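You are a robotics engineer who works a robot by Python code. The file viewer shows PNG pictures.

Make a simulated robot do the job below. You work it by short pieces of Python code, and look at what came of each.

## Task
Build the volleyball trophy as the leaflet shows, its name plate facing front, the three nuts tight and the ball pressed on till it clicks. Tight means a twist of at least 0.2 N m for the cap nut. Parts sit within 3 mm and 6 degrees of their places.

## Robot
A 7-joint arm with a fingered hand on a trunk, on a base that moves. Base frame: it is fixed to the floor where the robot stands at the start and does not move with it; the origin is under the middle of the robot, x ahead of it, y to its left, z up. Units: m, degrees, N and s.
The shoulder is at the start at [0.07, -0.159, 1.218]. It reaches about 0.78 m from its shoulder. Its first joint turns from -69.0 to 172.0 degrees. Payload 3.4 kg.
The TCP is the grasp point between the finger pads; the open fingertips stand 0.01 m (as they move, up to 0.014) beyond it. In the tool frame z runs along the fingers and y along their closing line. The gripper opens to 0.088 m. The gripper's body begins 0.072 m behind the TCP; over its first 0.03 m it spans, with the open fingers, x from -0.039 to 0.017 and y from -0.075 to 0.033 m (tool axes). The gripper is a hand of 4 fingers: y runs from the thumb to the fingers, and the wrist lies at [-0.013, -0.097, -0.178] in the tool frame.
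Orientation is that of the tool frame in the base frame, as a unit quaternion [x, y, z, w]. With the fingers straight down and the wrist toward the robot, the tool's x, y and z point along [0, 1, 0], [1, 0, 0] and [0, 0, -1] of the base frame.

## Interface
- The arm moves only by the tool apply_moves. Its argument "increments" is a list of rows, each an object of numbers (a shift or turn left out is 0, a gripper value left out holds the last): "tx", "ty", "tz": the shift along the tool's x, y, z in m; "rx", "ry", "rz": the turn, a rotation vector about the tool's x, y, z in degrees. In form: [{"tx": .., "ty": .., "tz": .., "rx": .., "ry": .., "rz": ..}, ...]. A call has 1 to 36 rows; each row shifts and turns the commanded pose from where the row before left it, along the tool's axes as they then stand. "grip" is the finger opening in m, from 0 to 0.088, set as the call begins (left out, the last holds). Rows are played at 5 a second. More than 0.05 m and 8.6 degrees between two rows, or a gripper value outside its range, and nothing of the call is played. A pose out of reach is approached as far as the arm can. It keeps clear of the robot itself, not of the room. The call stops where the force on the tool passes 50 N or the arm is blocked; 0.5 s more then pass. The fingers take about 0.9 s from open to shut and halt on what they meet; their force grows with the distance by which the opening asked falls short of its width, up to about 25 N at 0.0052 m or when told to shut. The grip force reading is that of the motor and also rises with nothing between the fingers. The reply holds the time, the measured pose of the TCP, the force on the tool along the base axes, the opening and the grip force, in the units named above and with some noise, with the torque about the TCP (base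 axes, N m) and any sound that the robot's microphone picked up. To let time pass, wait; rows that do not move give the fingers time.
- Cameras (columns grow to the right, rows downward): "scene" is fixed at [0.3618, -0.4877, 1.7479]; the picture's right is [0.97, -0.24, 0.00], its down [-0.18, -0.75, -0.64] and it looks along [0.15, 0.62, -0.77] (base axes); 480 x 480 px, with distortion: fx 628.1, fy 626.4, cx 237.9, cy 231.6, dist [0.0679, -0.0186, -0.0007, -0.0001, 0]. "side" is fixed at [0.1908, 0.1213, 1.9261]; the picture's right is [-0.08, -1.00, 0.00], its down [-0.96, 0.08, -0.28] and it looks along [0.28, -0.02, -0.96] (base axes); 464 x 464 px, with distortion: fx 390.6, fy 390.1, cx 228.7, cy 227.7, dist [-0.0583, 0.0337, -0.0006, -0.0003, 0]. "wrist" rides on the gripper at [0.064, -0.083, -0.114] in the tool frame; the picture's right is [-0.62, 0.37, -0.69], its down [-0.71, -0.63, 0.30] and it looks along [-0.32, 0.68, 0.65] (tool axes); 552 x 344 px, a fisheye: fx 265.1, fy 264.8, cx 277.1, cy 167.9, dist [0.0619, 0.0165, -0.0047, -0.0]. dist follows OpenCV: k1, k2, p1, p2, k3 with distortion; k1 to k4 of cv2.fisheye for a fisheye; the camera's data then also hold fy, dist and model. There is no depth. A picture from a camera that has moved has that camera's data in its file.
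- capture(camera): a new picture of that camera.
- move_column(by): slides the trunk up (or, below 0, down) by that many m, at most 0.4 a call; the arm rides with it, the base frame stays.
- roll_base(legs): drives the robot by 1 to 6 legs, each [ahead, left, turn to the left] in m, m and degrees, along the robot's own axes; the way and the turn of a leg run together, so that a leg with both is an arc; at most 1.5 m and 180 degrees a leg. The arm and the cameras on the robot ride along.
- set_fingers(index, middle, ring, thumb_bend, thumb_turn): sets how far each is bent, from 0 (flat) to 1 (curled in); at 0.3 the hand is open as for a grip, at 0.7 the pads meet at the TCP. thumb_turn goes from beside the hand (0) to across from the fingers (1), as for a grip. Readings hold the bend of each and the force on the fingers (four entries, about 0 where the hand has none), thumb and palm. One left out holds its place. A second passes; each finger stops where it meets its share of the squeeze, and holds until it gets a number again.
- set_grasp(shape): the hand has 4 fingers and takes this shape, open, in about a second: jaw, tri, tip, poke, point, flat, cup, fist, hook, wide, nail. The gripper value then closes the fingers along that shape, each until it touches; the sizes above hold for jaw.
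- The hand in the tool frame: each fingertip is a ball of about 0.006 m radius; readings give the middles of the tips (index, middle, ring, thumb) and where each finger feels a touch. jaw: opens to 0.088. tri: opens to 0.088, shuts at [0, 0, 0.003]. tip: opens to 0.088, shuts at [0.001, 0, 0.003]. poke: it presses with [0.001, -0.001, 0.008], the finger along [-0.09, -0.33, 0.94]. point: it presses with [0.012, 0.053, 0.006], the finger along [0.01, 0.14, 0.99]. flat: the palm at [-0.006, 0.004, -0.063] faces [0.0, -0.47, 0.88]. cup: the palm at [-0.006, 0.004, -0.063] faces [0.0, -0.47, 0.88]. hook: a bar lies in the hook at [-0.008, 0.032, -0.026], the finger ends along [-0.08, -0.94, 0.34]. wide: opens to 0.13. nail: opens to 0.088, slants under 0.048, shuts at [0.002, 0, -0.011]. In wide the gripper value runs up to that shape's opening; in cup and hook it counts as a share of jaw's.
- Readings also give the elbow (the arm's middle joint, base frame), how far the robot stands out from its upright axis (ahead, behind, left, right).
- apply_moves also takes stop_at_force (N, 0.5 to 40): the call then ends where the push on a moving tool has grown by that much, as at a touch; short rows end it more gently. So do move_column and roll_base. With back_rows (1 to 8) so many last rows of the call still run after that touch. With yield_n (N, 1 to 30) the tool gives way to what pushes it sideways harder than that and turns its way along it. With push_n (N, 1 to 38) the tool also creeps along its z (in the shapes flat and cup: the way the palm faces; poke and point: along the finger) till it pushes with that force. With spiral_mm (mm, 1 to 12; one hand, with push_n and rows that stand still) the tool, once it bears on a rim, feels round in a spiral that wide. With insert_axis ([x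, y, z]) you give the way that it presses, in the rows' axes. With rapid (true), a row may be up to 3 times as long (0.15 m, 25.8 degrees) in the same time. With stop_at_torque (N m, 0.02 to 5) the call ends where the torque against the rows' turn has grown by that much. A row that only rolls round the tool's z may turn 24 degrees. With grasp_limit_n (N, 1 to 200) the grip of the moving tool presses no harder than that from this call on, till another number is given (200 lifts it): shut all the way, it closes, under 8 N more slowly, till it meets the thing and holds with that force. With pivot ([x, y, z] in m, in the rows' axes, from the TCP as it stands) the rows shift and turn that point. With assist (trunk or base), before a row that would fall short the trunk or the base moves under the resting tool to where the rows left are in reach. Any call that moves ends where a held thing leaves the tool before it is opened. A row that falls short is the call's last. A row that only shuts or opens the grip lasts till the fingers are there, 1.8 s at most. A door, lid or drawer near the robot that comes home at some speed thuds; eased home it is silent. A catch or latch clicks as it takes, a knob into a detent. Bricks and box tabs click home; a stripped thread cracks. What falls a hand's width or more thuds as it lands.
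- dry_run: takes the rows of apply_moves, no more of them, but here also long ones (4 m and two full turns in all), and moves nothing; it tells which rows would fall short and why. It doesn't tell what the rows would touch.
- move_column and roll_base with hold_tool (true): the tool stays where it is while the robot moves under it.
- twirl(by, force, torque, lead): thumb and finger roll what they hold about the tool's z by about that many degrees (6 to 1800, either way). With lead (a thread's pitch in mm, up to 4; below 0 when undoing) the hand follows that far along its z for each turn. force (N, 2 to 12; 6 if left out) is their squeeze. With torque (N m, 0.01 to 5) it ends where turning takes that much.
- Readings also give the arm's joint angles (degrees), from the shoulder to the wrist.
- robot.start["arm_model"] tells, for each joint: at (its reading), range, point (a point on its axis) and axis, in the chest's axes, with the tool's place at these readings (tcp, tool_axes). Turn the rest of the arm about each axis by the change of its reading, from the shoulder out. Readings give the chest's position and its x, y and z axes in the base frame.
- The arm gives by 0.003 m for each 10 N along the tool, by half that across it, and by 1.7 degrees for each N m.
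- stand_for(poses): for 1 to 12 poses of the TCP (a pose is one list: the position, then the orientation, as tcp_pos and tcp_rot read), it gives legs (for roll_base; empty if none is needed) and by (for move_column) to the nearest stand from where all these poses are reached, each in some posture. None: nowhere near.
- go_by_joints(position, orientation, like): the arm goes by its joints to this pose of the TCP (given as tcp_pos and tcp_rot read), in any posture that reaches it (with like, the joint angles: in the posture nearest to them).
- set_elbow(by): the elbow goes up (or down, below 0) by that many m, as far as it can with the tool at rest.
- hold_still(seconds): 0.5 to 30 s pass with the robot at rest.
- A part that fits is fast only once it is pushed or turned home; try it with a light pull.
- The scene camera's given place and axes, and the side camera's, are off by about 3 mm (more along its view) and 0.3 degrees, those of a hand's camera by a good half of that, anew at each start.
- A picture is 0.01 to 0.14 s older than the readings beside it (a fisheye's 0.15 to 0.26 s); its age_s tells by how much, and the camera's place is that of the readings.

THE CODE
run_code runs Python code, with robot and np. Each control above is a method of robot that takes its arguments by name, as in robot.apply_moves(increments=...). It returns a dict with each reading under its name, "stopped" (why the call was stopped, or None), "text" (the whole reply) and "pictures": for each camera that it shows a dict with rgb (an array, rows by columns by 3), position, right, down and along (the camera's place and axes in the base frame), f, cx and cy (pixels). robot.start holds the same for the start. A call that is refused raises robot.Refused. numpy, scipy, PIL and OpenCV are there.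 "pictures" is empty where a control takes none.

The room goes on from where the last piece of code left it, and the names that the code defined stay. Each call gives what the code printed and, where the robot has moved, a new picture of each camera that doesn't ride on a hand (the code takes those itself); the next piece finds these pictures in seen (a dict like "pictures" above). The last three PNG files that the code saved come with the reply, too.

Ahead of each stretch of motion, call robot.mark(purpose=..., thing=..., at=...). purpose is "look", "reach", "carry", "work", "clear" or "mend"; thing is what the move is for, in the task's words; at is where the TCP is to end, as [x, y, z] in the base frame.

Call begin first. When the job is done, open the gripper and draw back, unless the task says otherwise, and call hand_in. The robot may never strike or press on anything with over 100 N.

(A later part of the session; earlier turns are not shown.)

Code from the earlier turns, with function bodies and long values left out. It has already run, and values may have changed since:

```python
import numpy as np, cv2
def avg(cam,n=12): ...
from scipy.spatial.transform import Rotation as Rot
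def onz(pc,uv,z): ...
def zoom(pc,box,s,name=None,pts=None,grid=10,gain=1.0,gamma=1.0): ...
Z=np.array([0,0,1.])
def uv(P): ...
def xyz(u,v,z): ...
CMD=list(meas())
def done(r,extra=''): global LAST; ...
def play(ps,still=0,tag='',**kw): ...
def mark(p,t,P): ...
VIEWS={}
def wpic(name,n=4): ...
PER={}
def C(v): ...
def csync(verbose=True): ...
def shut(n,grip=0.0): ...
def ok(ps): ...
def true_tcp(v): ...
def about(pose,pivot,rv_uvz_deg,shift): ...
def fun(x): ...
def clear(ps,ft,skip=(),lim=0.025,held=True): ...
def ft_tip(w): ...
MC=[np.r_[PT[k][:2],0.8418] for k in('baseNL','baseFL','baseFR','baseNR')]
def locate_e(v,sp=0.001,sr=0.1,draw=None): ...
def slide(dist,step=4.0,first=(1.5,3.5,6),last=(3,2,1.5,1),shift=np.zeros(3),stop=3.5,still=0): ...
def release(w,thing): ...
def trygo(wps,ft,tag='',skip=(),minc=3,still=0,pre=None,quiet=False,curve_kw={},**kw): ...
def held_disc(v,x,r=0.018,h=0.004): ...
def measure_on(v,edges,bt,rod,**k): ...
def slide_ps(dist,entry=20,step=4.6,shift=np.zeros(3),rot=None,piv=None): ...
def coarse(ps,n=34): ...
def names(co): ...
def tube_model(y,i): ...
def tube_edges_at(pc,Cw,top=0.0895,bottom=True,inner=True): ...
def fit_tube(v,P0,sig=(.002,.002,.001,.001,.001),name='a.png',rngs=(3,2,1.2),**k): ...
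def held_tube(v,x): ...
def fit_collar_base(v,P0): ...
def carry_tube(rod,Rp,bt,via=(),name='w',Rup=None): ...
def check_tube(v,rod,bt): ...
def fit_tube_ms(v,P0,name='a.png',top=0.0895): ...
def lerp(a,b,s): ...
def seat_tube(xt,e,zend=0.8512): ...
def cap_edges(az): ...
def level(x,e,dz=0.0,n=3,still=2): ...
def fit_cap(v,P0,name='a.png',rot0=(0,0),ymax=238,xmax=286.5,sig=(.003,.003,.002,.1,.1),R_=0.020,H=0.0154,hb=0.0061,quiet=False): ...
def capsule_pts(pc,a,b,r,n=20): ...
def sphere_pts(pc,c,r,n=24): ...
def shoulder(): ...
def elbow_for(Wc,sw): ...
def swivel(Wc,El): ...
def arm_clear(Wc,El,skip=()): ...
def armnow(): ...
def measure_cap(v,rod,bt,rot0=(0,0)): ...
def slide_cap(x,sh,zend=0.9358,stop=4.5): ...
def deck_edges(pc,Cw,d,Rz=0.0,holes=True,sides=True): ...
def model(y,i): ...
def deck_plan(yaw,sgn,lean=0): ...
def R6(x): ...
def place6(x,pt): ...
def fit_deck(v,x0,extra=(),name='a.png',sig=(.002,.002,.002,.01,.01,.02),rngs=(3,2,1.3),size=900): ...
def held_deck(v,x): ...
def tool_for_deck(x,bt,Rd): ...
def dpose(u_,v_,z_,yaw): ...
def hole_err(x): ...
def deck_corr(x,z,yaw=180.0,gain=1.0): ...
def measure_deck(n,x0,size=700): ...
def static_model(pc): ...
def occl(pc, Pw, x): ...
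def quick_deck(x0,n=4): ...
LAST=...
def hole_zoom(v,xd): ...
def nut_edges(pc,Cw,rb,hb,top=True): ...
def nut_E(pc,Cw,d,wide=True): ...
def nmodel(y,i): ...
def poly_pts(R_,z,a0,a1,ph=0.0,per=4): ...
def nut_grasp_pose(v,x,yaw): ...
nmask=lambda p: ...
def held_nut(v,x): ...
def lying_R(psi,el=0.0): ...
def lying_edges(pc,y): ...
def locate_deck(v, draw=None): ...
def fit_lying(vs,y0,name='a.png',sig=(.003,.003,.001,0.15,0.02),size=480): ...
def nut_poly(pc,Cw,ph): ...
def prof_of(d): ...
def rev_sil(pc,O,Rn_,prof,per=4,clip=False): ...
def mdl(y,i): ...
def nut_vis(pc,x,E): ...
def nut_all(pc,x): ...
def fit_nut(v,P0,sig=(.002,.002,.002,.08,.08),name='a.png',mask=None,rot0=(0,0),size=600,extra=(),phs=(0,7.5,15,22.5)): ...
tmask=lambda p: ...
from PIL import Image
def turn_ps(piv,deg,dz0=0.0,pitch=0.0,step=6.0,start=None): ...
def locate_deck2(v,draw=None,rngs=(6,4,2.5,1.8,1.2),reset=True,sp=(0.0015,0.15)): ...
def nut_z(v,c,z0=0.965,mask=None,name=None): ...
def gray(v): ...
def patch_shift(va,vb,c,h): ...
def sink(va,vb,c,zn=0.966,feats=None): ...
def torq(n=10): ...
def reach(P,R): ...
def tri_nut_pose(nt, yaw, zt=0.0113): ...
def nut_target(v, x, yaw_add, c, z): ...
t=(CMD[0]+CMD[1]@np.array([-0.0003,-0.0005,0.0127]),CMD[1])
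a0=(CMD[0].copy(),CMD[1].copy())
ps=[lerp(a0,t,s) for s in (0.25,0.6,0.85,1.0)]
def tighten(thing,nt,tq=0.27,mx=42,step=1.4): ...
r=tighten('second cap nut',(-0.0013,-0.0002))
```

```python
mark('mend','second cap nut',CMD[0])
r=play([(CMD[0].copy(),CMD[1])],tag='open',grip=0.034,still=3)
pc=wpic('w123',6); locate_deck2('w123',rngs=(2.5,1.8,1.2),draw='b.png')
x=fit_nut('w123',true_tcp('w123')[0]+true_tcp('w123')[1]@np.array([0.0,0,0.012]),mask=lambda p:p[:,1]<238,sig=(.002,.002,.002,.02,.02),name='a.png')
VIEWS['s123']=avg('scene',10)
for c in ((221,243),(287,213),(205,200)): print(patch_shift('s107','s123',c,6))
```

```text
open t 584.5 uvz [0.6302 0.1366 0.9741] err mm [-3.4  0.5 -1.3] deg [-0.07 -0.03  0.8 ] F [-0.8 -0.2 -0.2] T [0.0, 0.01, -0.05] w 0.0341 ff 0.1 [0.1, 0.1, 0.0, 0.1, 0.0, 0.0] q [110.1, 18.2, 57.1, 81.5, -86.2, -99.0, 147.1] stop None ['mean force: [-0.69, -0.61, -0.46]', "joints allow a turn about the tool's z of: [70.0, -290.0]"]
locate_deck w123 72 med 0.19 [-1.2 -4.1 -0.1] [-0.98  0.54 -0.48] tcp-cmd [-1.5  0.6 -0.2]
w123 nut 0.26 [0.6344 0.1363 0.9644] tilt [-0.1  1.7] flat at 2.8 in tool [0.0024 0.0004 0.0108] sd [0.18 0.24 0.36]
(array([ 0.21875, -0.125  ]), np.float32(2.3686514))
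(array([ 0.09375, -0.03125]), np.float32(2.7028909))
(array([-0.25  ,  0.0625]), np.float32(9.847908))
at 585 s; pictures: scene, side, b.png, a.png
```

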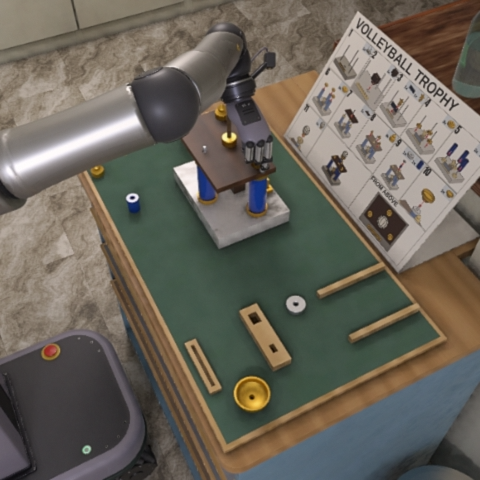

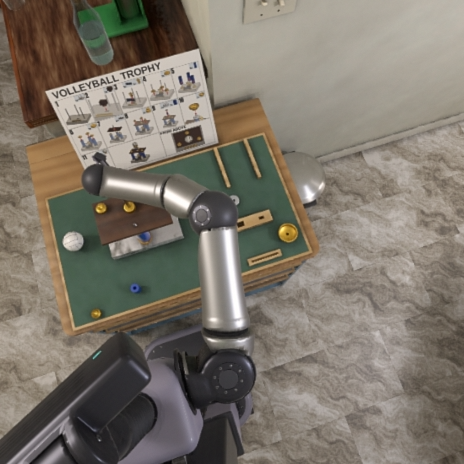

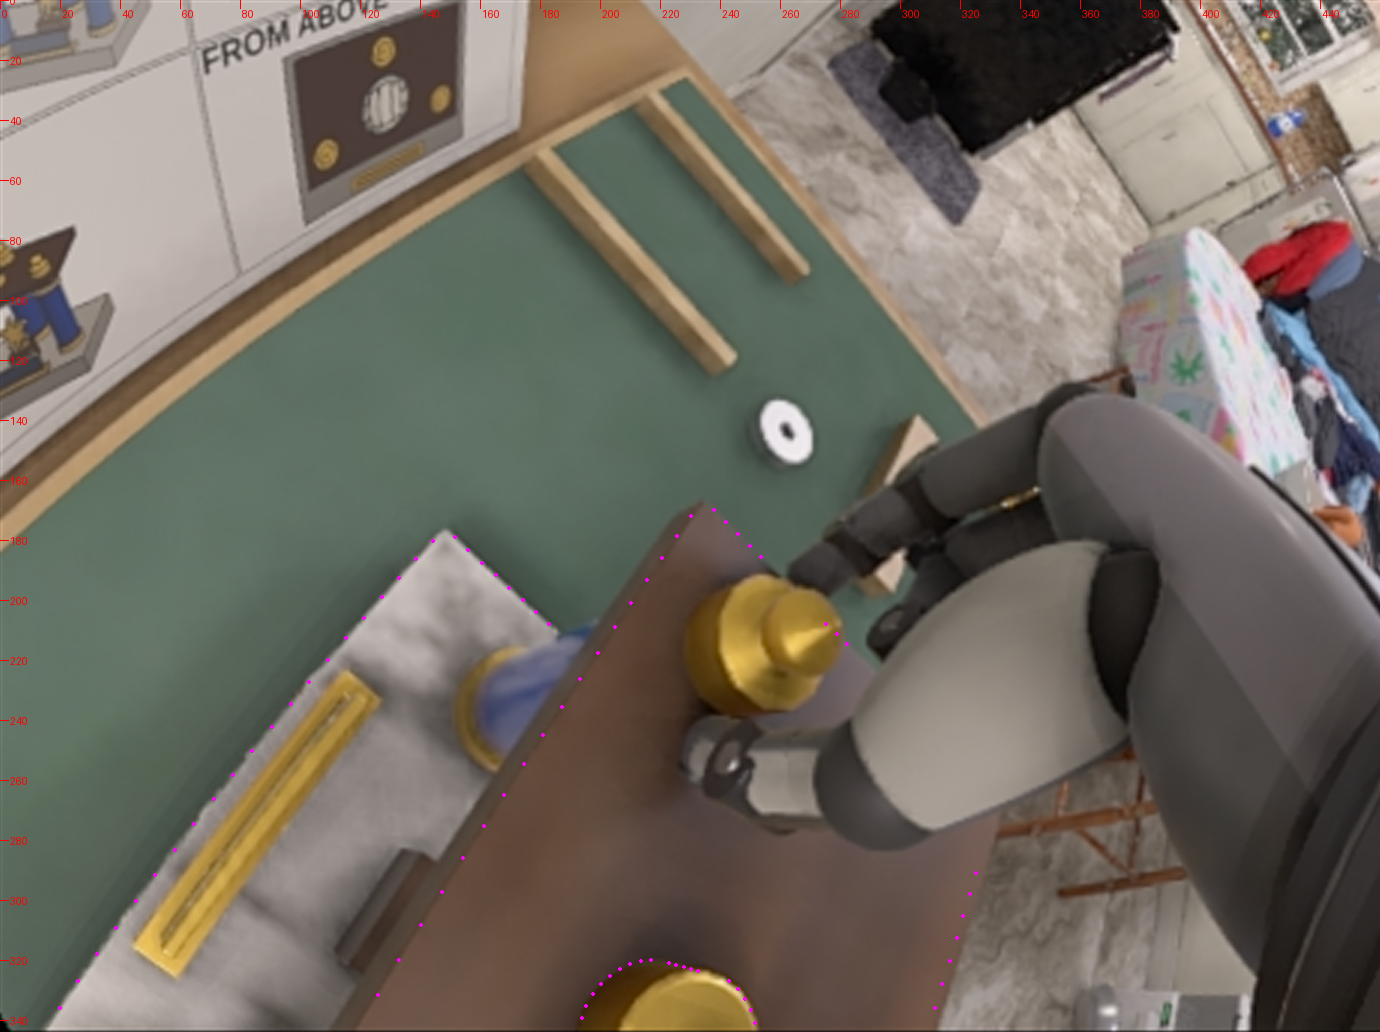

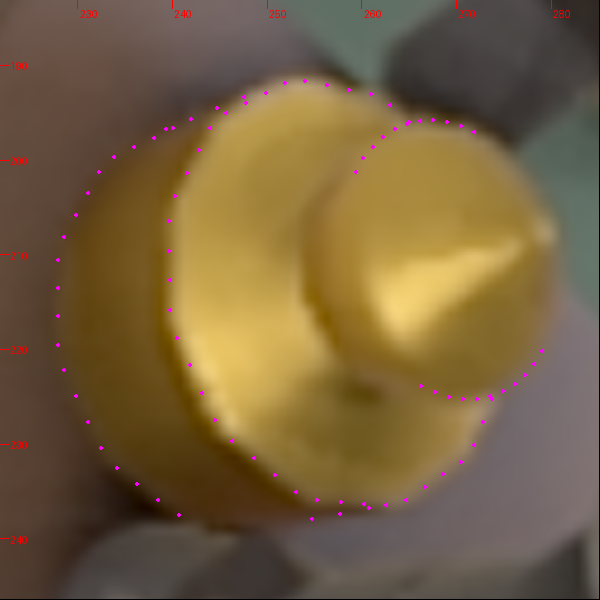

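```python
a0=(CMD[0].copy(),CMD[1].copy()); t=(CMD[0]+CMD[1]@np.array([0.0019,0.0005,-0.0004]),Rot.from_rotvec(Z*np.radians(4)).as_matrix()@CMD[1])
r=play([lerp(a0,t,0.6),t],still=3,tag='centre')
pc=wpic('w124',6); locate_deck2('w124',rngs=(2.5,1.8,1.2))
x=fit_nut('w124',true_tcp('w124')[0]+true_tcp('w124')[1]@np.array([0.0,0,0.0112]),mask=lambda p:p[:,1]<238,sig=(.002,.002,.002,.02,.02),name='a.png')
```

```text
centre t 585.6 uvz [0.6368 0.1352 0.9751] err mm [ 1.4 -0.3 -0.7] deg [-0.21 -0.26 -0.08] F [ 0.3  0.2 -0.6] T [0.01, -0.01, 0.04] w 0.0341 ff 0.1 [0.0, 0.1, 0.1, 0.0, 0.0, 0.0] q [110.7, 18.5, 56.6, 82.2, -87.7, -97.6, 144.6] stop None ['mean force: [-0.16, -0.17, 0.18]', "joints allow a turn about the tool's z of: [50.0, -280.0]"]
locate_deck w124 64 med 0.22 [-0.5 -2.   2.2] [-0.67  0.31 -0.23] tcp-cmd [ 0.4 -1.1 -1.9]
w124 nut 0.23 [0.6331 0.1345 0.9612] tilt [-1.5  1.7] flat at 2.3 in tool [-0.0027 -0.      0.0128] sd [0.21 0.33 0.42]
at 586 s; pictures: scene, side, a.png
```

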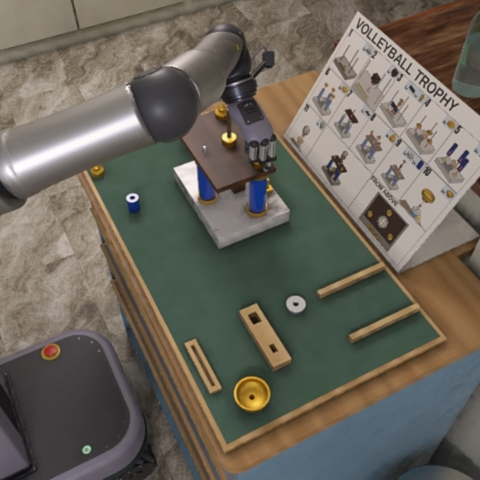

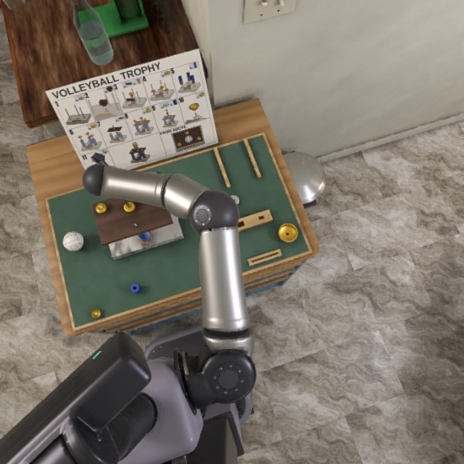

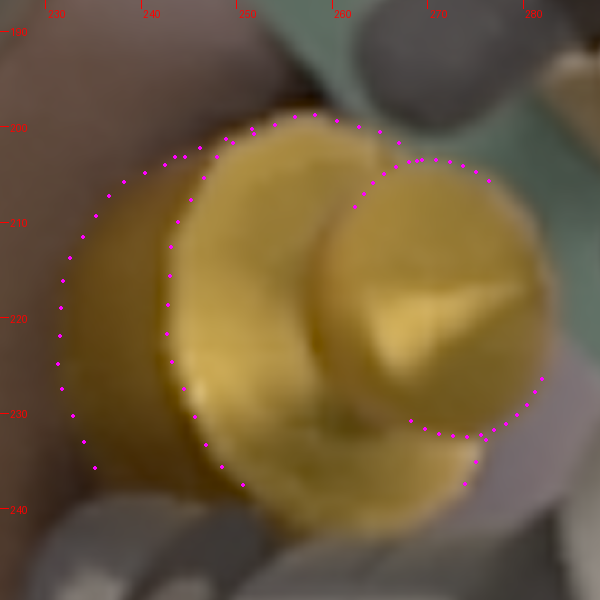

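```python
a0=(CMD[0].copy(),CMD[1].copy()); ps=[about(a0,a0[0],[0,0,-d],xyz(-0.0002,0.0003,-0.0003)) for d in (1.5,3.0)]
r=play(ps,still=3,tag='take up')
pc=wpic('w125',6); locate_deck2('w125',rngs=(2.5,1.8,1.2))
x=fit_nut('w125',true_tcp('w125')[0]+true_tcp('w125')[1]@np.array([0.0,0,0.0118]),mask=lambda p:p[:,1]<238,sig=(.002,.002,.002,.02,.02),name='a.png')
```

```text
take up t 586.7 uvz [0.6369 0.1357 0.9755] err mm [ 1.6 -0.1 -0. ] deg [-0.1  -0.25  0.15] F [ 0.1  0.6 -0.3] T [0.01, -0.01, 0.01] w 0.0341 ff 0.0 [0.0, 0.1, 0.0, 0.0, 0.2, 0.1] q [110.3, 17.8, 56.6, 80.5, -86.3, -98.5, 146.0] stop None ['mean force: [-0.27, 0.32, -0.12]', "joints allow a turn about the tool's z of: [50.0, -290.0]"]
locate_deck w125 63 med 0.17 [-0.7 -3.2 -1. ] [-0.8   0.46 -0.59] tcp-cmd [ 1.9 -0.3  1.1]
w125 nut 0.28 [0.6341 0.135  0.9627] tilt [-0.6  0.9] flat at 1.9 in tool [-0.003   0.0006  0.014 ] sd [0.26 0.41 0.54]
at 587 s; pictures: scene, side, a.png
```

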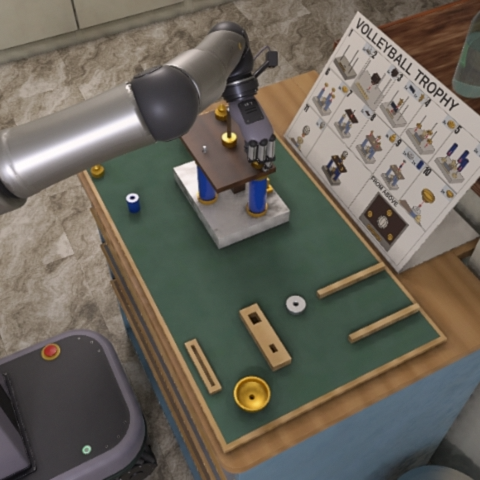

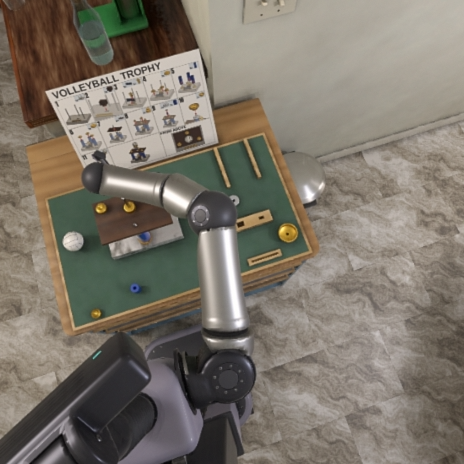

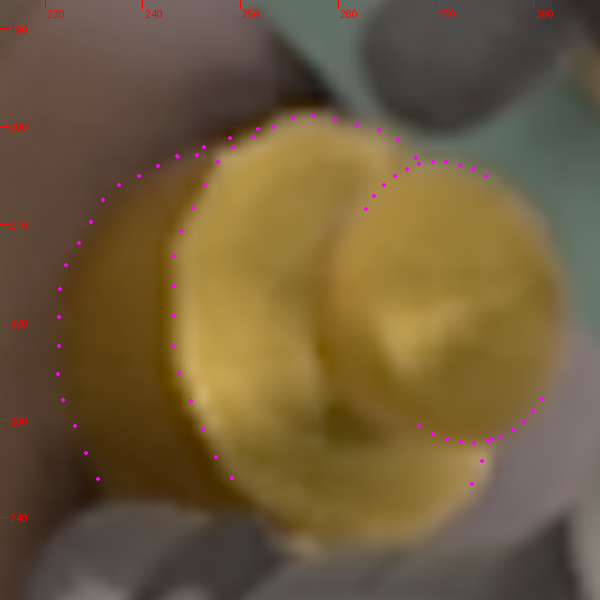

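```python
a0=(CMD[0].copy(),CMD[1].copy()); t=(CMD[0]+xyz(-0.0019,0,-0.0003),CMD[1])
r=play([lerp(a0,t,0.5),t],still=3,tag='centre')
pc=wpic('w126',6); locate_deck2('w126',rngs=(2.5,1.8,1.2))
x=fit_nut('w126',true_tcp('w126')[0]+true_tcp('w126')[1]@np.array([0.0,0,0.012]),mask=lambda p:p[:,1]<238,sig=(.002,.002,.002,.02,.02),name='a.png')
```

```text
centre t 587.8 uvz [0.6332 0.1356 0.9738] err mm [-0.2 -0.1 -1.4] deg [-0.1  -0.25  0.15] F [-0.2 -0.8 -0.2] T [-0.03, -0.05, 0.02] w 0.0341 ff 0.1 [0.0, 0.1, 0.1, 0.1, 0.0, 0.0] q [110.4, 18.0, 56.5, 81.1, -86.2, -98.4, 146.5] stop None ['mean force: [-0.46, 0.13, 0.1]', "joints allow a turn about the tool's z of: [50.0, -290.0]"]
locate_deck w126 69 med 0.18 [-1.6 -2.3  2.5] [-0.58  0.3  -0.33] tcp-cmd [ 0.6 -1.3 -2.2]
w126 nut 0.27 [0.6333 0.1346 0.9612] tilt [-0.8  2.4] flat at 0.8 in tool [-0.0007 -0.0001  0.0119] sd [0.2  0.28 0.35]
at 588 s; pictures: scene, side, a.png
```

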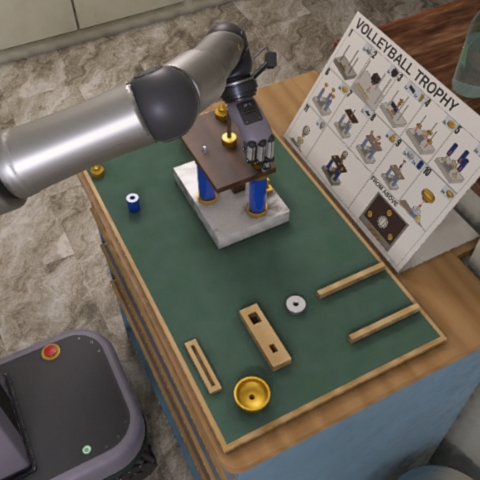

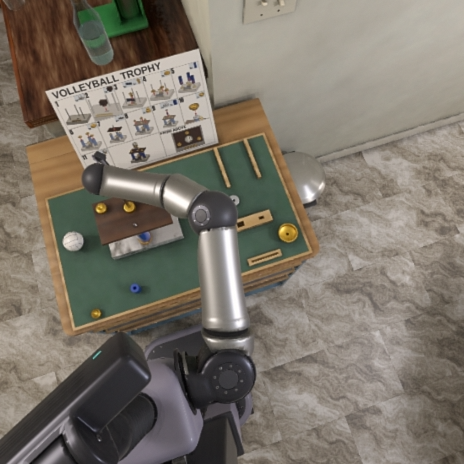

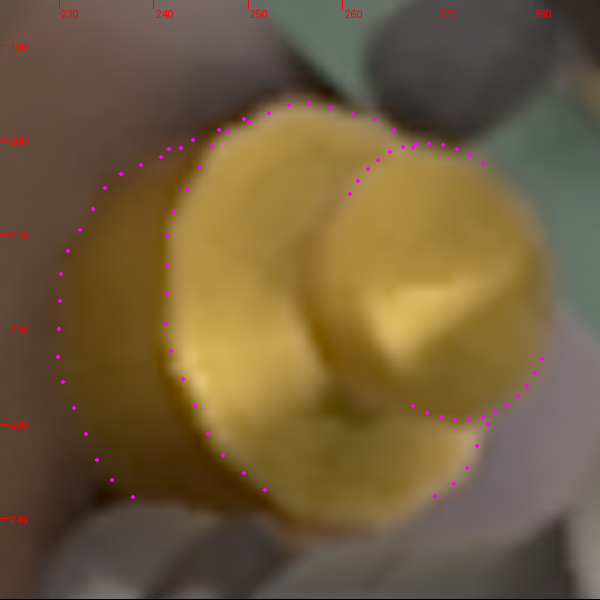

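```python
mark('work','second cap nut',CMD[0])
r=shut(18)
if np.hypot(*r['mean force'][:2])<4:
    a0=(CMD[0].copy(),CMD[1].copy()); ps=[about(a0,a0[0],[0,0,-d],np.zeros(3)) for d in np.arange(1.3,40,1.3)]; g=ok(ps); print(g)
    r=play(ps,tag='tighten',stop_at_torque=0.28,stop_at_force=7)
    if r['stopped']: csync()
    r=done(robot.hold_still(seconds=0.5),'hold')
pc=wpic('w127',6); locate_deck2('w127',rngs=(2.5,1.8,1.2))
x=fit_nut('w127',true_tcp('w127')[0]+true_tcp('w127')[1]@np.array([0.0,0,0.012]),mask=tmask,sig=(.002,.002,.002,.02,.02),name='a.png')
```

```text
shut t 589.2 uvz [0.6334 0.1362 0.9743] err mm [-0.   0.4 -0.9] deg [-0.07 -0.03  0.04] F [-4.8  0.  -0.2] T [-0.08, -0.01, -0.12] w 0.0197 ff 18.0 [16.2, 0.0, 0.0, 0.1, 16.3, 0.0] q [110.4, 17.9, 56.5, 81.1, -86.1, -98.5, 146.5] stop None ['mean force: [-0.6, 0.11, 0.07]', 'touch: [[0.0037, 0.0123, 0.0024], -, -, [0.0006, -0.0142, 0.0017]]', "joints allow a turn about the tool's z of: [50.0, -290.0]"]
[[0.0027, 0.0136, 0.0025], [-0.0072, -0.0036, -0.0445], [-0.0211, -0.0059, -0.0501], [0.0009, -0.0173, 0.0016]]
(True, 'every row is in reach')
tighten t 597.0 uvz [0.6336 0.1367 0.9746] err mm [ 0.2  0.9 -0.6] deg [-0.09  0.02  0.51] F [-2.8  0.3  0.2] T [-0.02, 0.02, 0.22] w 0.0171 ff 18.3 [19.5, 0.0, 0.0, 0.1, 18.8, 0.0] q [114.7, -1.1, 26.9, 57.7, -41.5, -96.4, 159.1] stop None ['touch: [[-0.0001, 0.0116, 0.0035], -, -, [0.0013, -0.0146, 0.0021]]', "joints allow a turn about the tool's z of: [30.0, -340.0]"]
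hold t 597.5 uvz [0.6314 0.1371 0.9745] err mm [-2.   1.3 -0.7] deg [ 0.01 -0.03  0.51] F [-3.3  0.9 -0.1] T [-0.05, 0.02, 0.21] w 0.017 ff 17.8 [17.7, 0.0, 0.0, 0.0, 17.0, 0.0] q [114.8, -1.0, 27.0, 57.8, -41.5, -96.4, 159.1] stop None ['mean force: [-2.76, 0.04, -0.06]', 'touch: [[0.0, 0.0114, 0.0033], -, -, [0.0028, -0.014, 0.0004]]']
locate_deck w127 78 med 0.22 [-2.  -0.9 -0.1] [-0.4   0.93 -0.22] tcp-cmd [ 0.6  0.3 -0.3]
w127 nut 0.28 [0.6338 0.1364 0.9634] tilt [0.5 1.8] flat at 2.3 in tool [-0.0003 -0.0002  0.0116] sd [0.4  0.2  0.48]
at 597 s; pictures: scene, side, a.png
```

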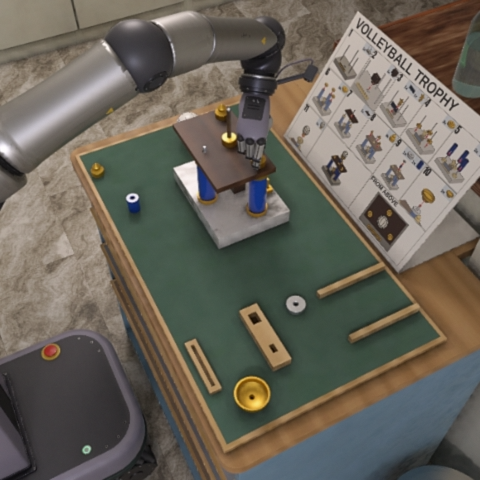

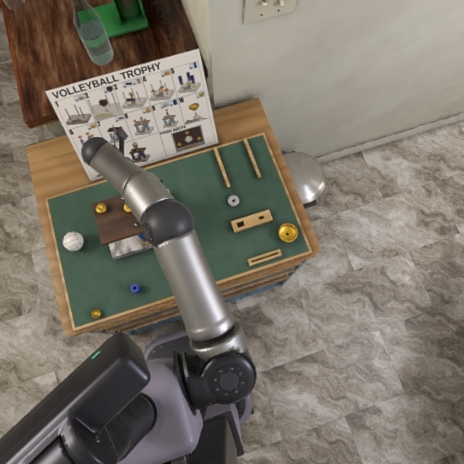

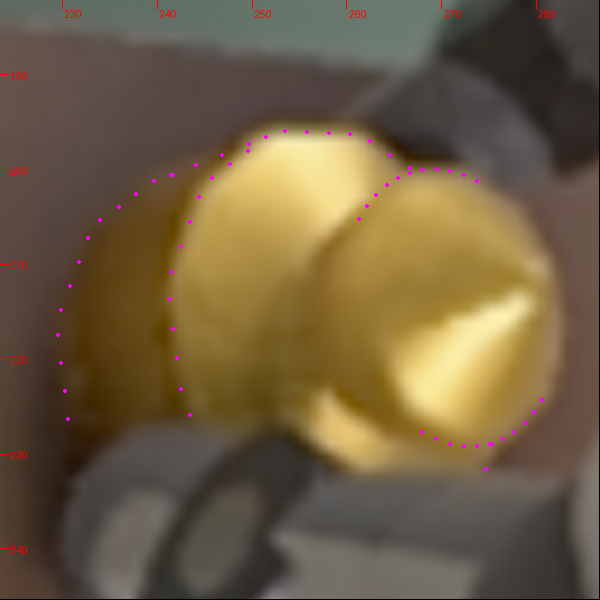

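```python
print(LAST['fingertips'])
r=shut(26)
for i in range(7):
    t=about(CMD,CMD[0],[0,0,-2.0],np.zeros(3))
    if not ok([t])[0]: print('limit'); break
    r=play([t],tag='more')
    if r['ft_torque'][2]>0.32 or np.hypot(*r['contact_force'][:2])>7: break
r=done(robot.hold_still(seconds=0.5),'hold'); print(r['fingertips'])
pc=wpic('w128',6); locate_deck2('w128',rngs=(2.5,1.8,1.2))
x=fit_nut('w128',true_tcp('w128')[0]+true_tcp('w128')[1]@np.array([0.0,0,0.012]),mask=tmask,sig=(.002,.002,.002,.02,.02),name='a.png')
```

```text
[[0.0011, 0.015, 0.0035], [-0.0064, -0.0023, -0.0489], [-0.0209, -0.0033, -0.0544], [0.0013, -0.0172, 0.0021]]
shut t 598.1 uvz [0.6319 0.1368 0.9744] err mm [-1.5  1.  -0.8] deg [ 0.01 -0.03  0.62] F [-2.5  0.7  0.7] T [-0.05, 0.06, 0.23] w 0.0167 ff 24.7 [23.4, 0.0, 0.0, 0.1, 22.7, 0.1] q [114.7, -1.0, 27.0, 57.7, -41.5, -96.4, 159.1] stop None ['mean force: [-3.02, 0.09, -0.35]', 'touch: [[0.0001, 0.012, 0.0027], -, -, [0.0017, -0.0137, 0.0023]]', "joints allow a turn about the tool's z of: [30.0, -340.0]"]
[[0.0002, 0.0144, 0.0031], [-0.0064, -0.0023, -0.0489], [-0.0209, -0.0033, -0.0544], [0.0013, -0.0172, 0.0021]]
more t 598.6 uvz [0.6319 0.1369 0.9744] err mm [-1.5  1.1 -0.8] deg [-0.13  0.18  0.4 ] F [-2.   1.5 -0.2] T [-0.07, 0.01, 0.24] w 0.016 ff 24.6 [23.7, 0.0, 0.0, 0.0, 23.3, 0.0] q [114.2, -1.1, 26.8, 56.4, -40.5, -97.4, 160.1] stop None ['touch: [[-0.0002, 0.0118, 0.003], -, -, [0.0021, -0.0146, 0.0023]]', "joints allow a turn about the tool's z of: [30.0, -340.0]"]
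more t 599.8 uvz [0.6334 0.1371 0.9751] err mm [ 0.   1.4 -0.1] deg [-0.22  0.24  0.37] F [-1.1  2.5 -0.1] T [-0.04, 0.0, 0.2] w 0.0161 ff 25.3 [23.1, 0.0, 0.0, 0.1, 24.2, 0.0] q [114.5, -2.4, 24.2, 55.0, -37.1, -97.9, 159.9] stop None ['touch: [[-0.0004, 0.0122, 0.0036], -, -, [0.0019, -0.0142, 0.0019]]', "joints allow a turn about the tool's z of: [20.0, -340.0]"]
more t 601.0 uvz [0.6335 0.1371 0.9752] err mm [ 0.1  1.3 -0. ] deg [-0.37  0.2   0.48] F [ 0.3  2.2 -0.4] T [-0.04, 0.04, 0.22] w 0.0157 ff 25.7 [23.7, 0.0, 0.1, 0.0, 25.4, 0.0] q [114.1, -3.2, 22.4, 53.9, -34.8, -98.0, 160.6] stop None ['touch: [[-0.0007, 0.0112, 0.0033], -, -, [0.0008, -0.0144, 0.0008]]', "joints allow a turn about the tool's z of: [20.0, -340.0]"]
more t 601.9 uvz [0.6336 0.1367 0.9752] err mm [ 0.2  0.9 -0. ] deg [-0.77  0.19  0.41] F [ 1.2  2.8 -2. ] T [-0.08, 0.05, 0.26] w 0.0164 ff 24.7 [23.3, 0.1, 0.1, 0.1, 25.9, 0.0] q [114.1, -4.0, 20.4, 53.1, -32.3, -98.2, 161.4] stop None ['touch: [[0.0003, 0.0122, 0.0036], -, -, [-0.0003, -0.0141, 0.0014]]', "joints allow a turn about the tool's z of: [20.0, -340.0]"]
more t 602.4 uvz [0.6349 0.1354 0.9745] err mm [ 1.5 -0.3 -0.7] deg [-0.41  0.12  0.49] F [-1.3  1.7 -2.8] T [-0.09, 0.07, 0.21] w 0.0164 ff 24.6 [25.0, 0.0, 0.0, 0.0, 25.7, 0.0] q [113.6, -3.9, 20.3, 51.9, -31.2, -98.9, 162.3] stop None ['touch: [[-0.0006, 0.0119, 0.0029], -, -, [-0.0007, -0.0143, 0.0007]]', "joints allow a turn about the tool's z of: [20.0, -340.0]"]
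more t 603.0 uvz [0.635  0.1353 0.9745] err mm [ 1.6 -0.5 -0.7] deg [-0.37  0.38  0.57] F [-0.7  0.5 -2.6] T [-0.08, 0.04, 0.25] w 0.0164 ff 25.6 [25.3, 0.0, 0.0, 0.0, 25.7, 0.1] q [112.7, -3.9, 20.1, 50.1, -30.3, -100.2, 163.3] stop None ['touch: [[-0.0003, 0.012, 0.0029], -, -, [-0.0004, -0.0144, 0.0014]]', "joints allow a turn about the tool's z of: [20.0, -350.0]"]
more t 603.5 uvz [0.6348 0.1353 0.9745] err mm [ 1.4 -0.4 -0.7] deg [-0.36 -0.02  0.51] F [ 0.6 -0.2 -3.1] T [-0.14, 0.06, 0.29] w 0.0164 ff 25.1 [25.6, 0.0, 0.1, 0.0, 25.9, 0.0] q [113.5, -5.1, 17.0, 50.1, -26.4, -99.8, 163.7] stop None ['touch: [[-0.001, 0.0117, 0.0038], -, -, [-0.0003, -0.0148, 0.0015]]', "joints allow a turn about the tool's z of: [20.0, -350.0]"]
hold t 604.0 uvz [0.6349 0.1353 0.9745] err mm [ 1.5 -0.4 -0.7] deg [-0.42  0.29  0.4 ] F [-1.3  1.2 -2.4] T [-0.1, 0.06, 0.25] w 0.0164 ff 25.1 [25.4, 0.0, 0.1, 0.0, 25.6, 0.0] q [113.1, -5.2, 16.9, 49.4, -26.3, -100.3, 163.5] stop None ['mean force: [-0.74, -0.31, -3.48]', 'touch: [[-0.0014, 0.0124, 0.0035], -, -, [-0.0005, -0.0143, 0.0008]]']
[[0.0002, 0.0144, 0.0031], [-0.0064, -0.0023, -0.0489], [-0.0209, -0.0033, -0.0544], [-0.0017, -0.0167, 0.0019]]
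locate_deck w128 101 med 0.25 [-1.  -0.8  1.3] [-0.07  0.45 -0.02] tcp-cmd [ 0.5 -0.5 -1.7]
w128 nut 0.26 [0.6323 0.1364 0.9613] tilt [-1.2  1.6] flat at 26.8 in tool [-0.0019  0.0005  0.0122] sd [0.39 0.13 0.44]
at 604 s; pictures: scene, side, a.png
```

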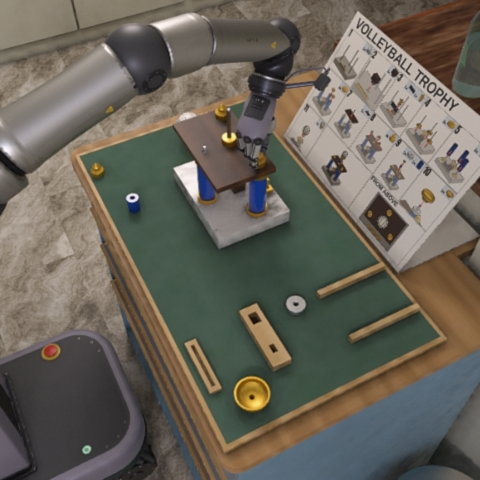

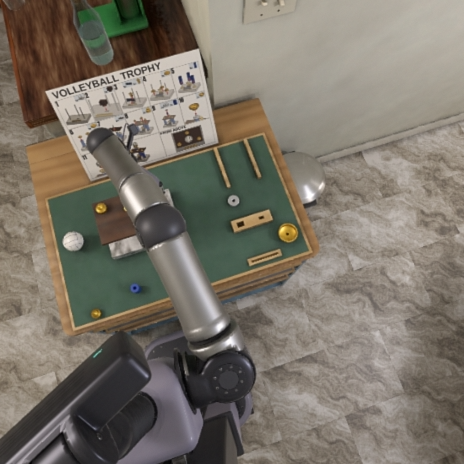

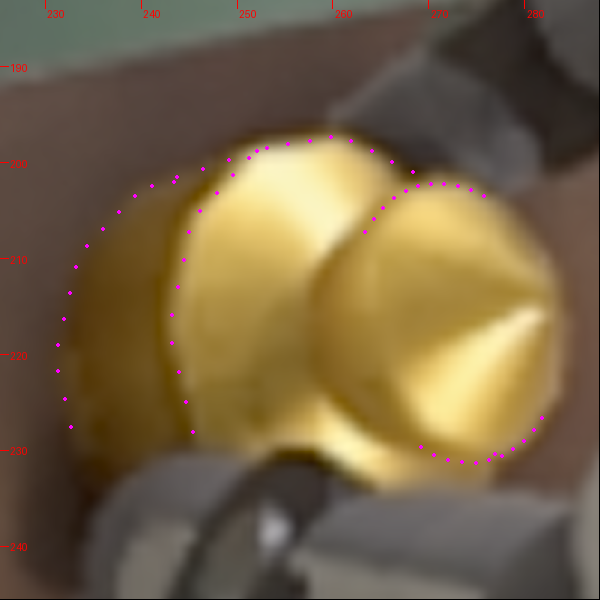

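```python
a0=(CMD[0].copy(),CMD[1].copy()); ps=[about(a0,a0[0],[0,0,-d],xyz(-0.0002,0.0001,-0.0004)*min(1,d/4)) for d in np.arange(1.25,10.1,1.25)]; g=ok(ps); print(g)
if g[0]:
    r=play(ps,tag='more',stop_at_torque=0.1,stop_at_force=6)
    if r['stopped']: csync()
    for i in range(2): r=done(robot.hold_still(seconds=0.5),'hold')
    print(r['fingertips'])
    pc=wpic('w129',6); locate_deck2('w129',rngs=(2.5,1.8,1.2))
    x=fit_nut('w129',true_tcp('w129')[0]+true_tcp('w129')[1]@np.array([-0.001,0,0.012]),mask=tmask,sig=(.002,.002,.002,.02,.02),name='a.png')
```

```text
(True, 'every row is in reach')
more t 606.0 uvz [0.6344 0.1356 0.9743] err mm [ 1.2 -0.3 -0.5] deg [-0.42  0.24  0.33] F [ 0.7 -0.5  0.3] T [-0.09, 0.05, 0.26] w 0.0163 ff 25.4 [24.7, 0.0, 0.0, 0.1, 26.0, 0.0] q [111.0, -5.4, 13.7, 44.8, -19.2, -103.0, 169.6] stop None ['touch: [[-0.0004, 0.0117, 0.0034], -, -, [-0.0002, -0.0139, 0.0004]]', "joints allow a turn about the tool's z of: [10.0, -360.0]"]
hold t 606.5 uvz [0.6327 0.1359 0.9739] err mm [-0.5  0.  -0.9] deg [-0.42  0.24  0.33] F [ 1.3  0.2 -0.9] T [-0.06, 0.05, 0.28] w 0.0163 ff 25.0 [24.7, 0.0, 0.0, 0.0, 25.9, 0.0] q [111.0, -5.4, 13.7, 44.9, -19.2, -103.0, 169.6] stop None ['mean force: [1.41, -0.08, 0.09]', 'touch: [[-0.0009, 0.0118, 0.003], -, -, [-0.0001, -0.0136, 0.0013]]']
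hold t 607.0 uvz [0.6327 0.1359 0.9739] err mm [-0.5  0.  -0.9] deg [-0.42  0.24  0.33] F [ 0.7 -0.9  0. ] T [-0.07, 0.07, 0.27] w 0.0163 ff 24.6 [24.6, 0.0, 0.0, 0.0, 26.0, 0.1] q [111.0, -5.4, 13.7, 44.9, -19.2, -103.0, 169.6] stop None ['mean force: [1.39, -0.16, -0.35]', 'touch: [[-0.0008, 0.0123, 0.003], -, -, [-0.0002, -0.0145, 0.0012]]']
[[0.0002, 0.0144, 0.0031], [-0.0064, -0.0023, -0.0489], [-0.0209, -0.0033, -0.0544], [0.0, -0.0169, 0.0015]]
locate_deck w129 114 med 0.19 [-2.8 -0.7  1.5] [-0.2   0.86 -0.24] tcp-cmd [ 0.3 -1.2 -1.2]
w129 nut 0.25 [0.6324 0.1358 0.9618] tilt [-1.2  3. ] flat at 17.9 in tool [-0.0015  0.0004  0.0118] sd [0.37 0.1  0.42]
at 607 s; pictures: scene, side, a.png
```

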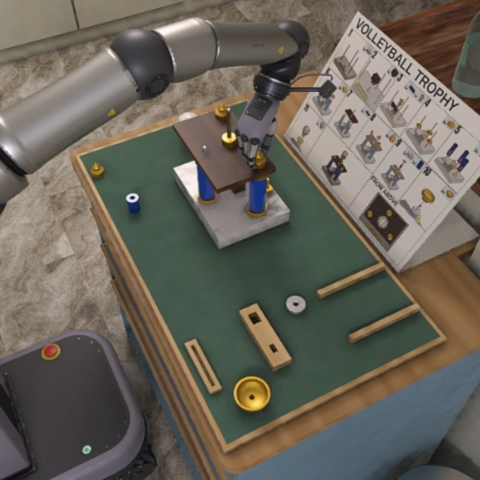

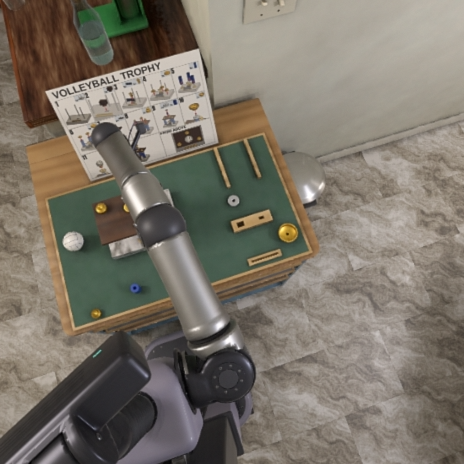

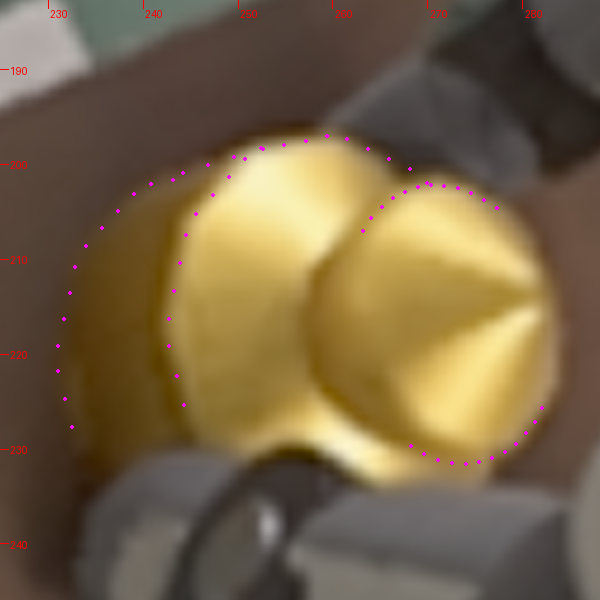

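```python
a0=(CMD[0].copy(),CMD[1].copy())
for mx in (12.6,10.1,7.6,5.1):
    ps=[about(a0,a0[0],[0,0,-d],xyz(0.0002,0.0,0.0)*min(1,d/4)) for d in np.arange(1.25,mx,1.25)]; g=ok(ps); print(mx,g)
    if g[0]: break
if g[0]:
    r=play(ps,tag='more',stop_at_torque=0.09,stop_at_force=6)
    if r['stopped']: csync()
    for i in range(2): r=done(robot.hold_still(seconds=0.5),'hold')
    pc=wpic('w130',6); locate_deck2('w130',rngs=(2.5,1.8,1.2),draw='b.png')
    x=fit_nut('w130',true_tcp('w130')[0]+true_tcp('w130')[1]@np.array([-0.001,0,0.012]),mask=tmask,sig=(.002,.002,.002,.02,.02),name='a.png')
```

```text
12.6 (True, 'every row is in reach')
more t 609.5 uvz [0.633  0.1357 0.9743] err mm [-0.4 -0.2 -0.5] deg [-0.43  0.03  0.57] F [-1.4  0.7 -2.9] T [-0.05, 0.07, 0.33] w 0.0164 ff 24.8 [26.2, 0.0, 0.0, 0.0, 25.2, 0.0] q [108.7, -10.4, -4.3, 39.6, 2.3, -105.4, 172.5] stop None ['touch: [[-0.0014, 0.0118, 0.0031], -, -, [-0.0002, -0.0133, 0.0024]]', "joints allow a turn about the tool's z of: [0.0, -50.0]"]
hold t 610.0 uvz [0.6311 0.1306 0.9763] err mm [-2.3 -5.3  1.5] deg [-0.59  0.03  0.06] F [-7.2 -7.4 -1.7] T [-0.08, 0.02, 0.01] w 0.0126 ff 25.5 [10.4, 0.0, 0.1, 0.0, 0.0, 0.1] q [108.9, -10.2, -4.4, 39.9, 2.3, -105.4, 172.8] stop None ['mean force: [-3.6, -3.79, -2.78]', 'touch: [[-0.001, -0.0024, 0.003], -, -, -]']
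hold t 610.6 uvz [0.6312 0.131  0.9784] err mm [-2.2 -4.9  3.6] deg [-0.83 -0.05 -0.1 ] F [-6.8 -7.9  0.2] T [-0.05, 0.02, -0.01] w 0.0152 ff 24.6 [12.8, 0.0, 0.0, 0.0, 0.0, 0.1] q [109.0, -10.1, -4.4, 39.9, 2.3, -105.6, 173.0] stop None ['mean force: [-5.58, -9.44, 0.5]', 'touch: [[0.0002, -0.0002, 0.0017], -, -, -]']
locate_deck w130 45 med 0.37 [ 0.7 -1.1 -1.2] [-0.29  0.03 -0.35] tcp-cmd [-1.7 -5.   4.1]
w130 nut 0.46 [0.6305 0.1328 0.9675] tilt [ 1.9 -1.4] flat at 26.0 in tool [-0.0022  0.0008  0.0114] sd [0.91 0.4  1.15]
at 611 s; pictures: scene, side, b.png, a.png
```

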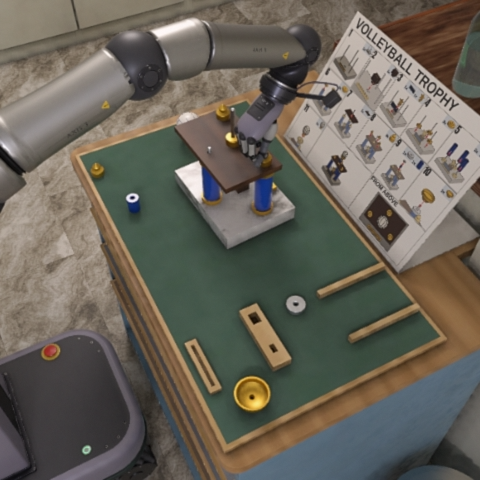

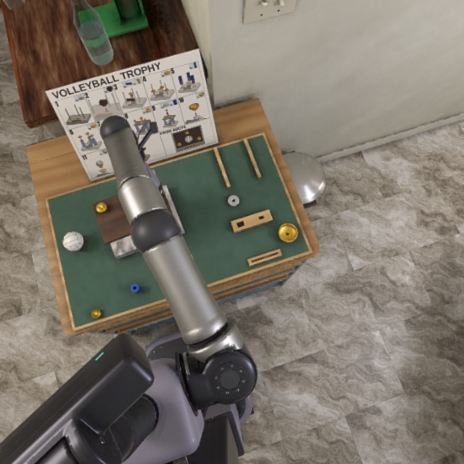

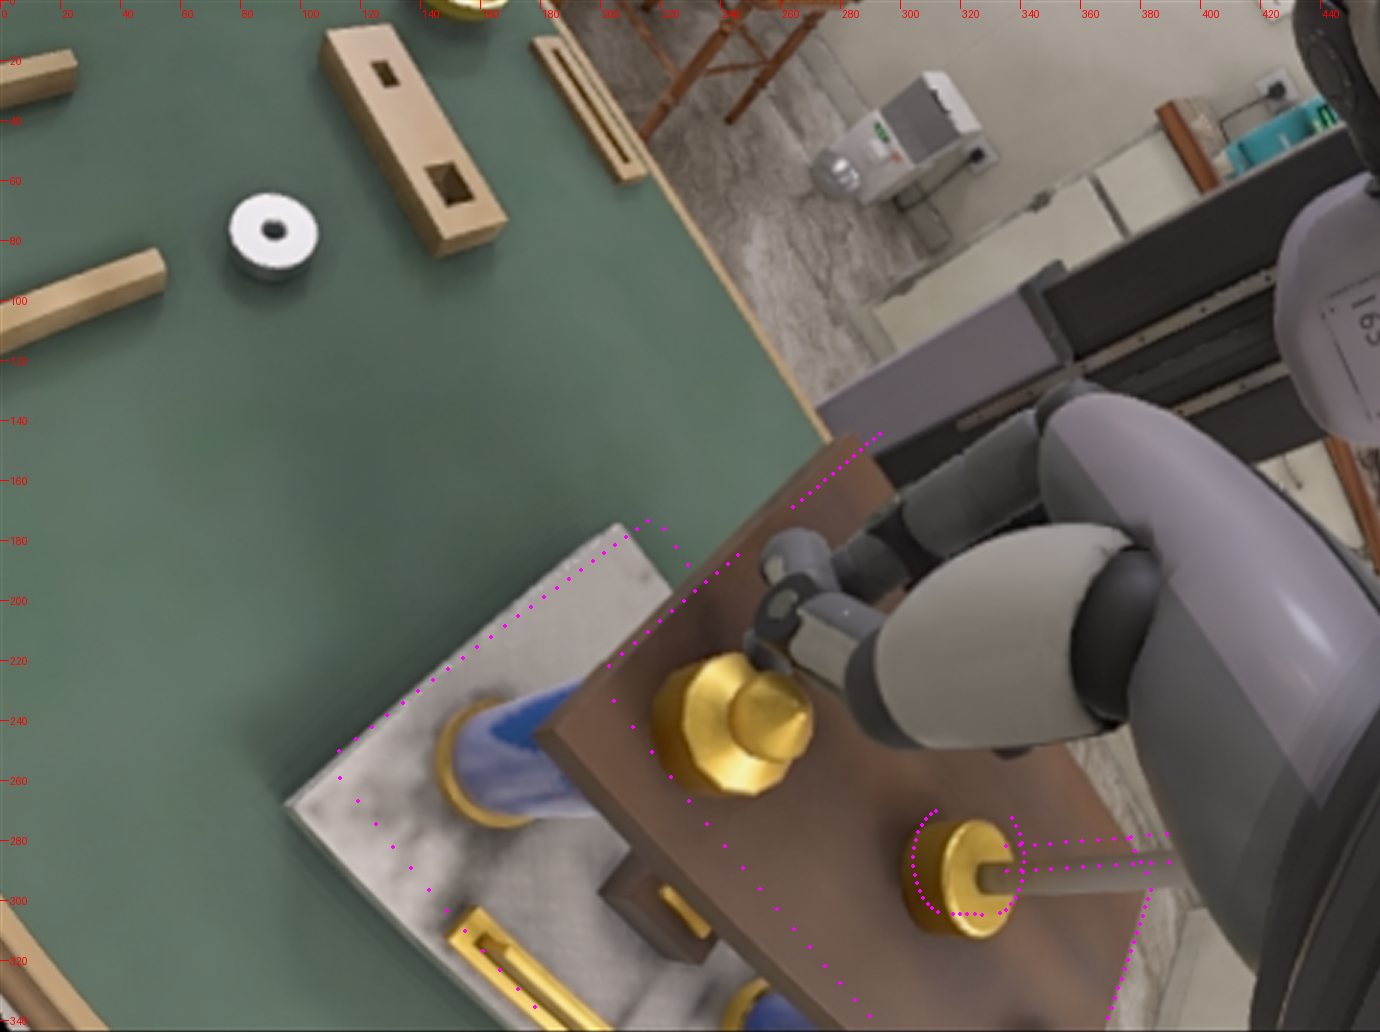

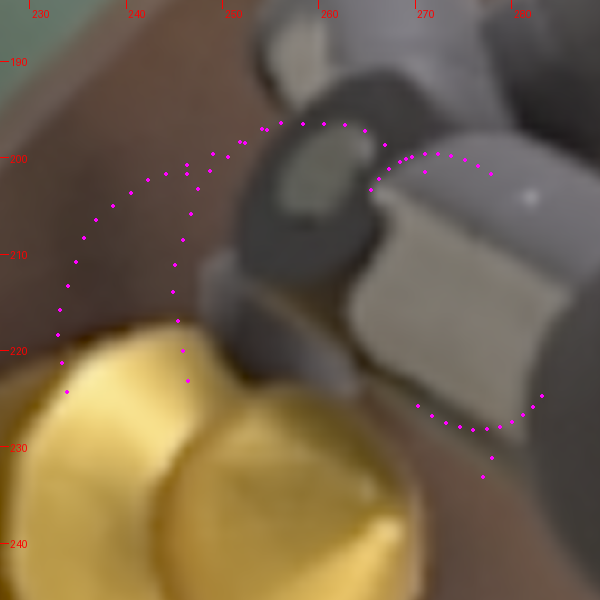

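```python
print(LAST['text'])
PER['w130']=np.array([-0.0015,-0.0007,0.001,*np.radians([-0.15,0.6,-0.1])])
pc=C('w130'); 
# rough nut position from the picture
for z in (0.9755,): print(uv(onz(pc,(249,241),z)))
c0=uv(onz(pc,(249,241),0.9755))
x=fit_nut('w130',xyz(c0[0],c0[1],0.9635),sig=(.003,.003,.003,.08,.08),name='a.png')
VIEWS['s130']=avg('scene',10); VIEWS['d130']=avg('side',10)
a=zoom(C('s123'),(160,90,320,260),4.3,gamma=0.8,grid=20); b=zoom(C('s130'),(160,90,320,260),4.3,gamma=0.8,grid=20,pts=np.array(MC))
im=Image.new('RGB',(a.width*2,a.height)); im.paste(a,(0,0)); im.paste(b,(a.width,0)); im.save('b.png')
print(np.round(uv(np.array(MC)),4) if False else [np.round(uv(m),4) for m in MC])
```

```text
time: 610.6
tcp_pos: [0.5832, 0.2747, 0.9784]
tcp_rot: [0.851, -0.525, 0.009, 0.003]
contact_force: [-4.8, -9.3, 0.2]
mean force: [-5.58, -9.44, 0.5]
ft_torque: [-0.05, 0.02, -0.01]
gripper_width: 0.0152
finger_force: 24.6
shape: tip
bend: [0.73, 1.0, 1.0, 0.85, 1.0]
finger forces: [12.8, 0.0, 0.0, 0.0, 0.0, 0.1]
fingertips: [[0.0028, -0.001, -0.0011], [-0.0064, -0.0023, -0.0489], [-0.0209, -0.0033, -0.0544], [0.0112, 0.0113, -0.0089]]
touch: [[0.0002, -0.0002, 0.0017], -, -, -]
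joint angles: [109.0, -10.1, -4.4, 39.9, 2.3, -105.6, 173.0]
elbow: [0.3968, 0.2407, 1.2349]
trunk travel left (down, up): [-0.793, 0.047]
robot x, y, heading: [0.0396, 0.2691, 13.5]
stands out: [0.674, 0.251, 0.257, 0.261]
chest position: [0.0384, 0.2636, 1.171]
chest axes: [[0.9719, 0.2353, 0.0008], [-0.2353, 0.9719, 0.0024], [-0.0002, -0.0025, 1.0]]
[0.64532539 0.13620956 0.9755    ]
w130 nut 0.26 [0.6446 0.1363 0.9618] tilt [0.1 0.7] flat at 10.3 in tool [-0.0023 -0.0151  0.015 ] sd [0.18 0.12 0.32]
[array([0.5357, 0.3129, 0.8418]), array([0.6888, 0.3136, 0.8418]), array([0.6875, 0.1041, 0.8418]), array([0.5354, 0.1035, 0.8418])]
at 613 s; pictures: a.png, b.png
```

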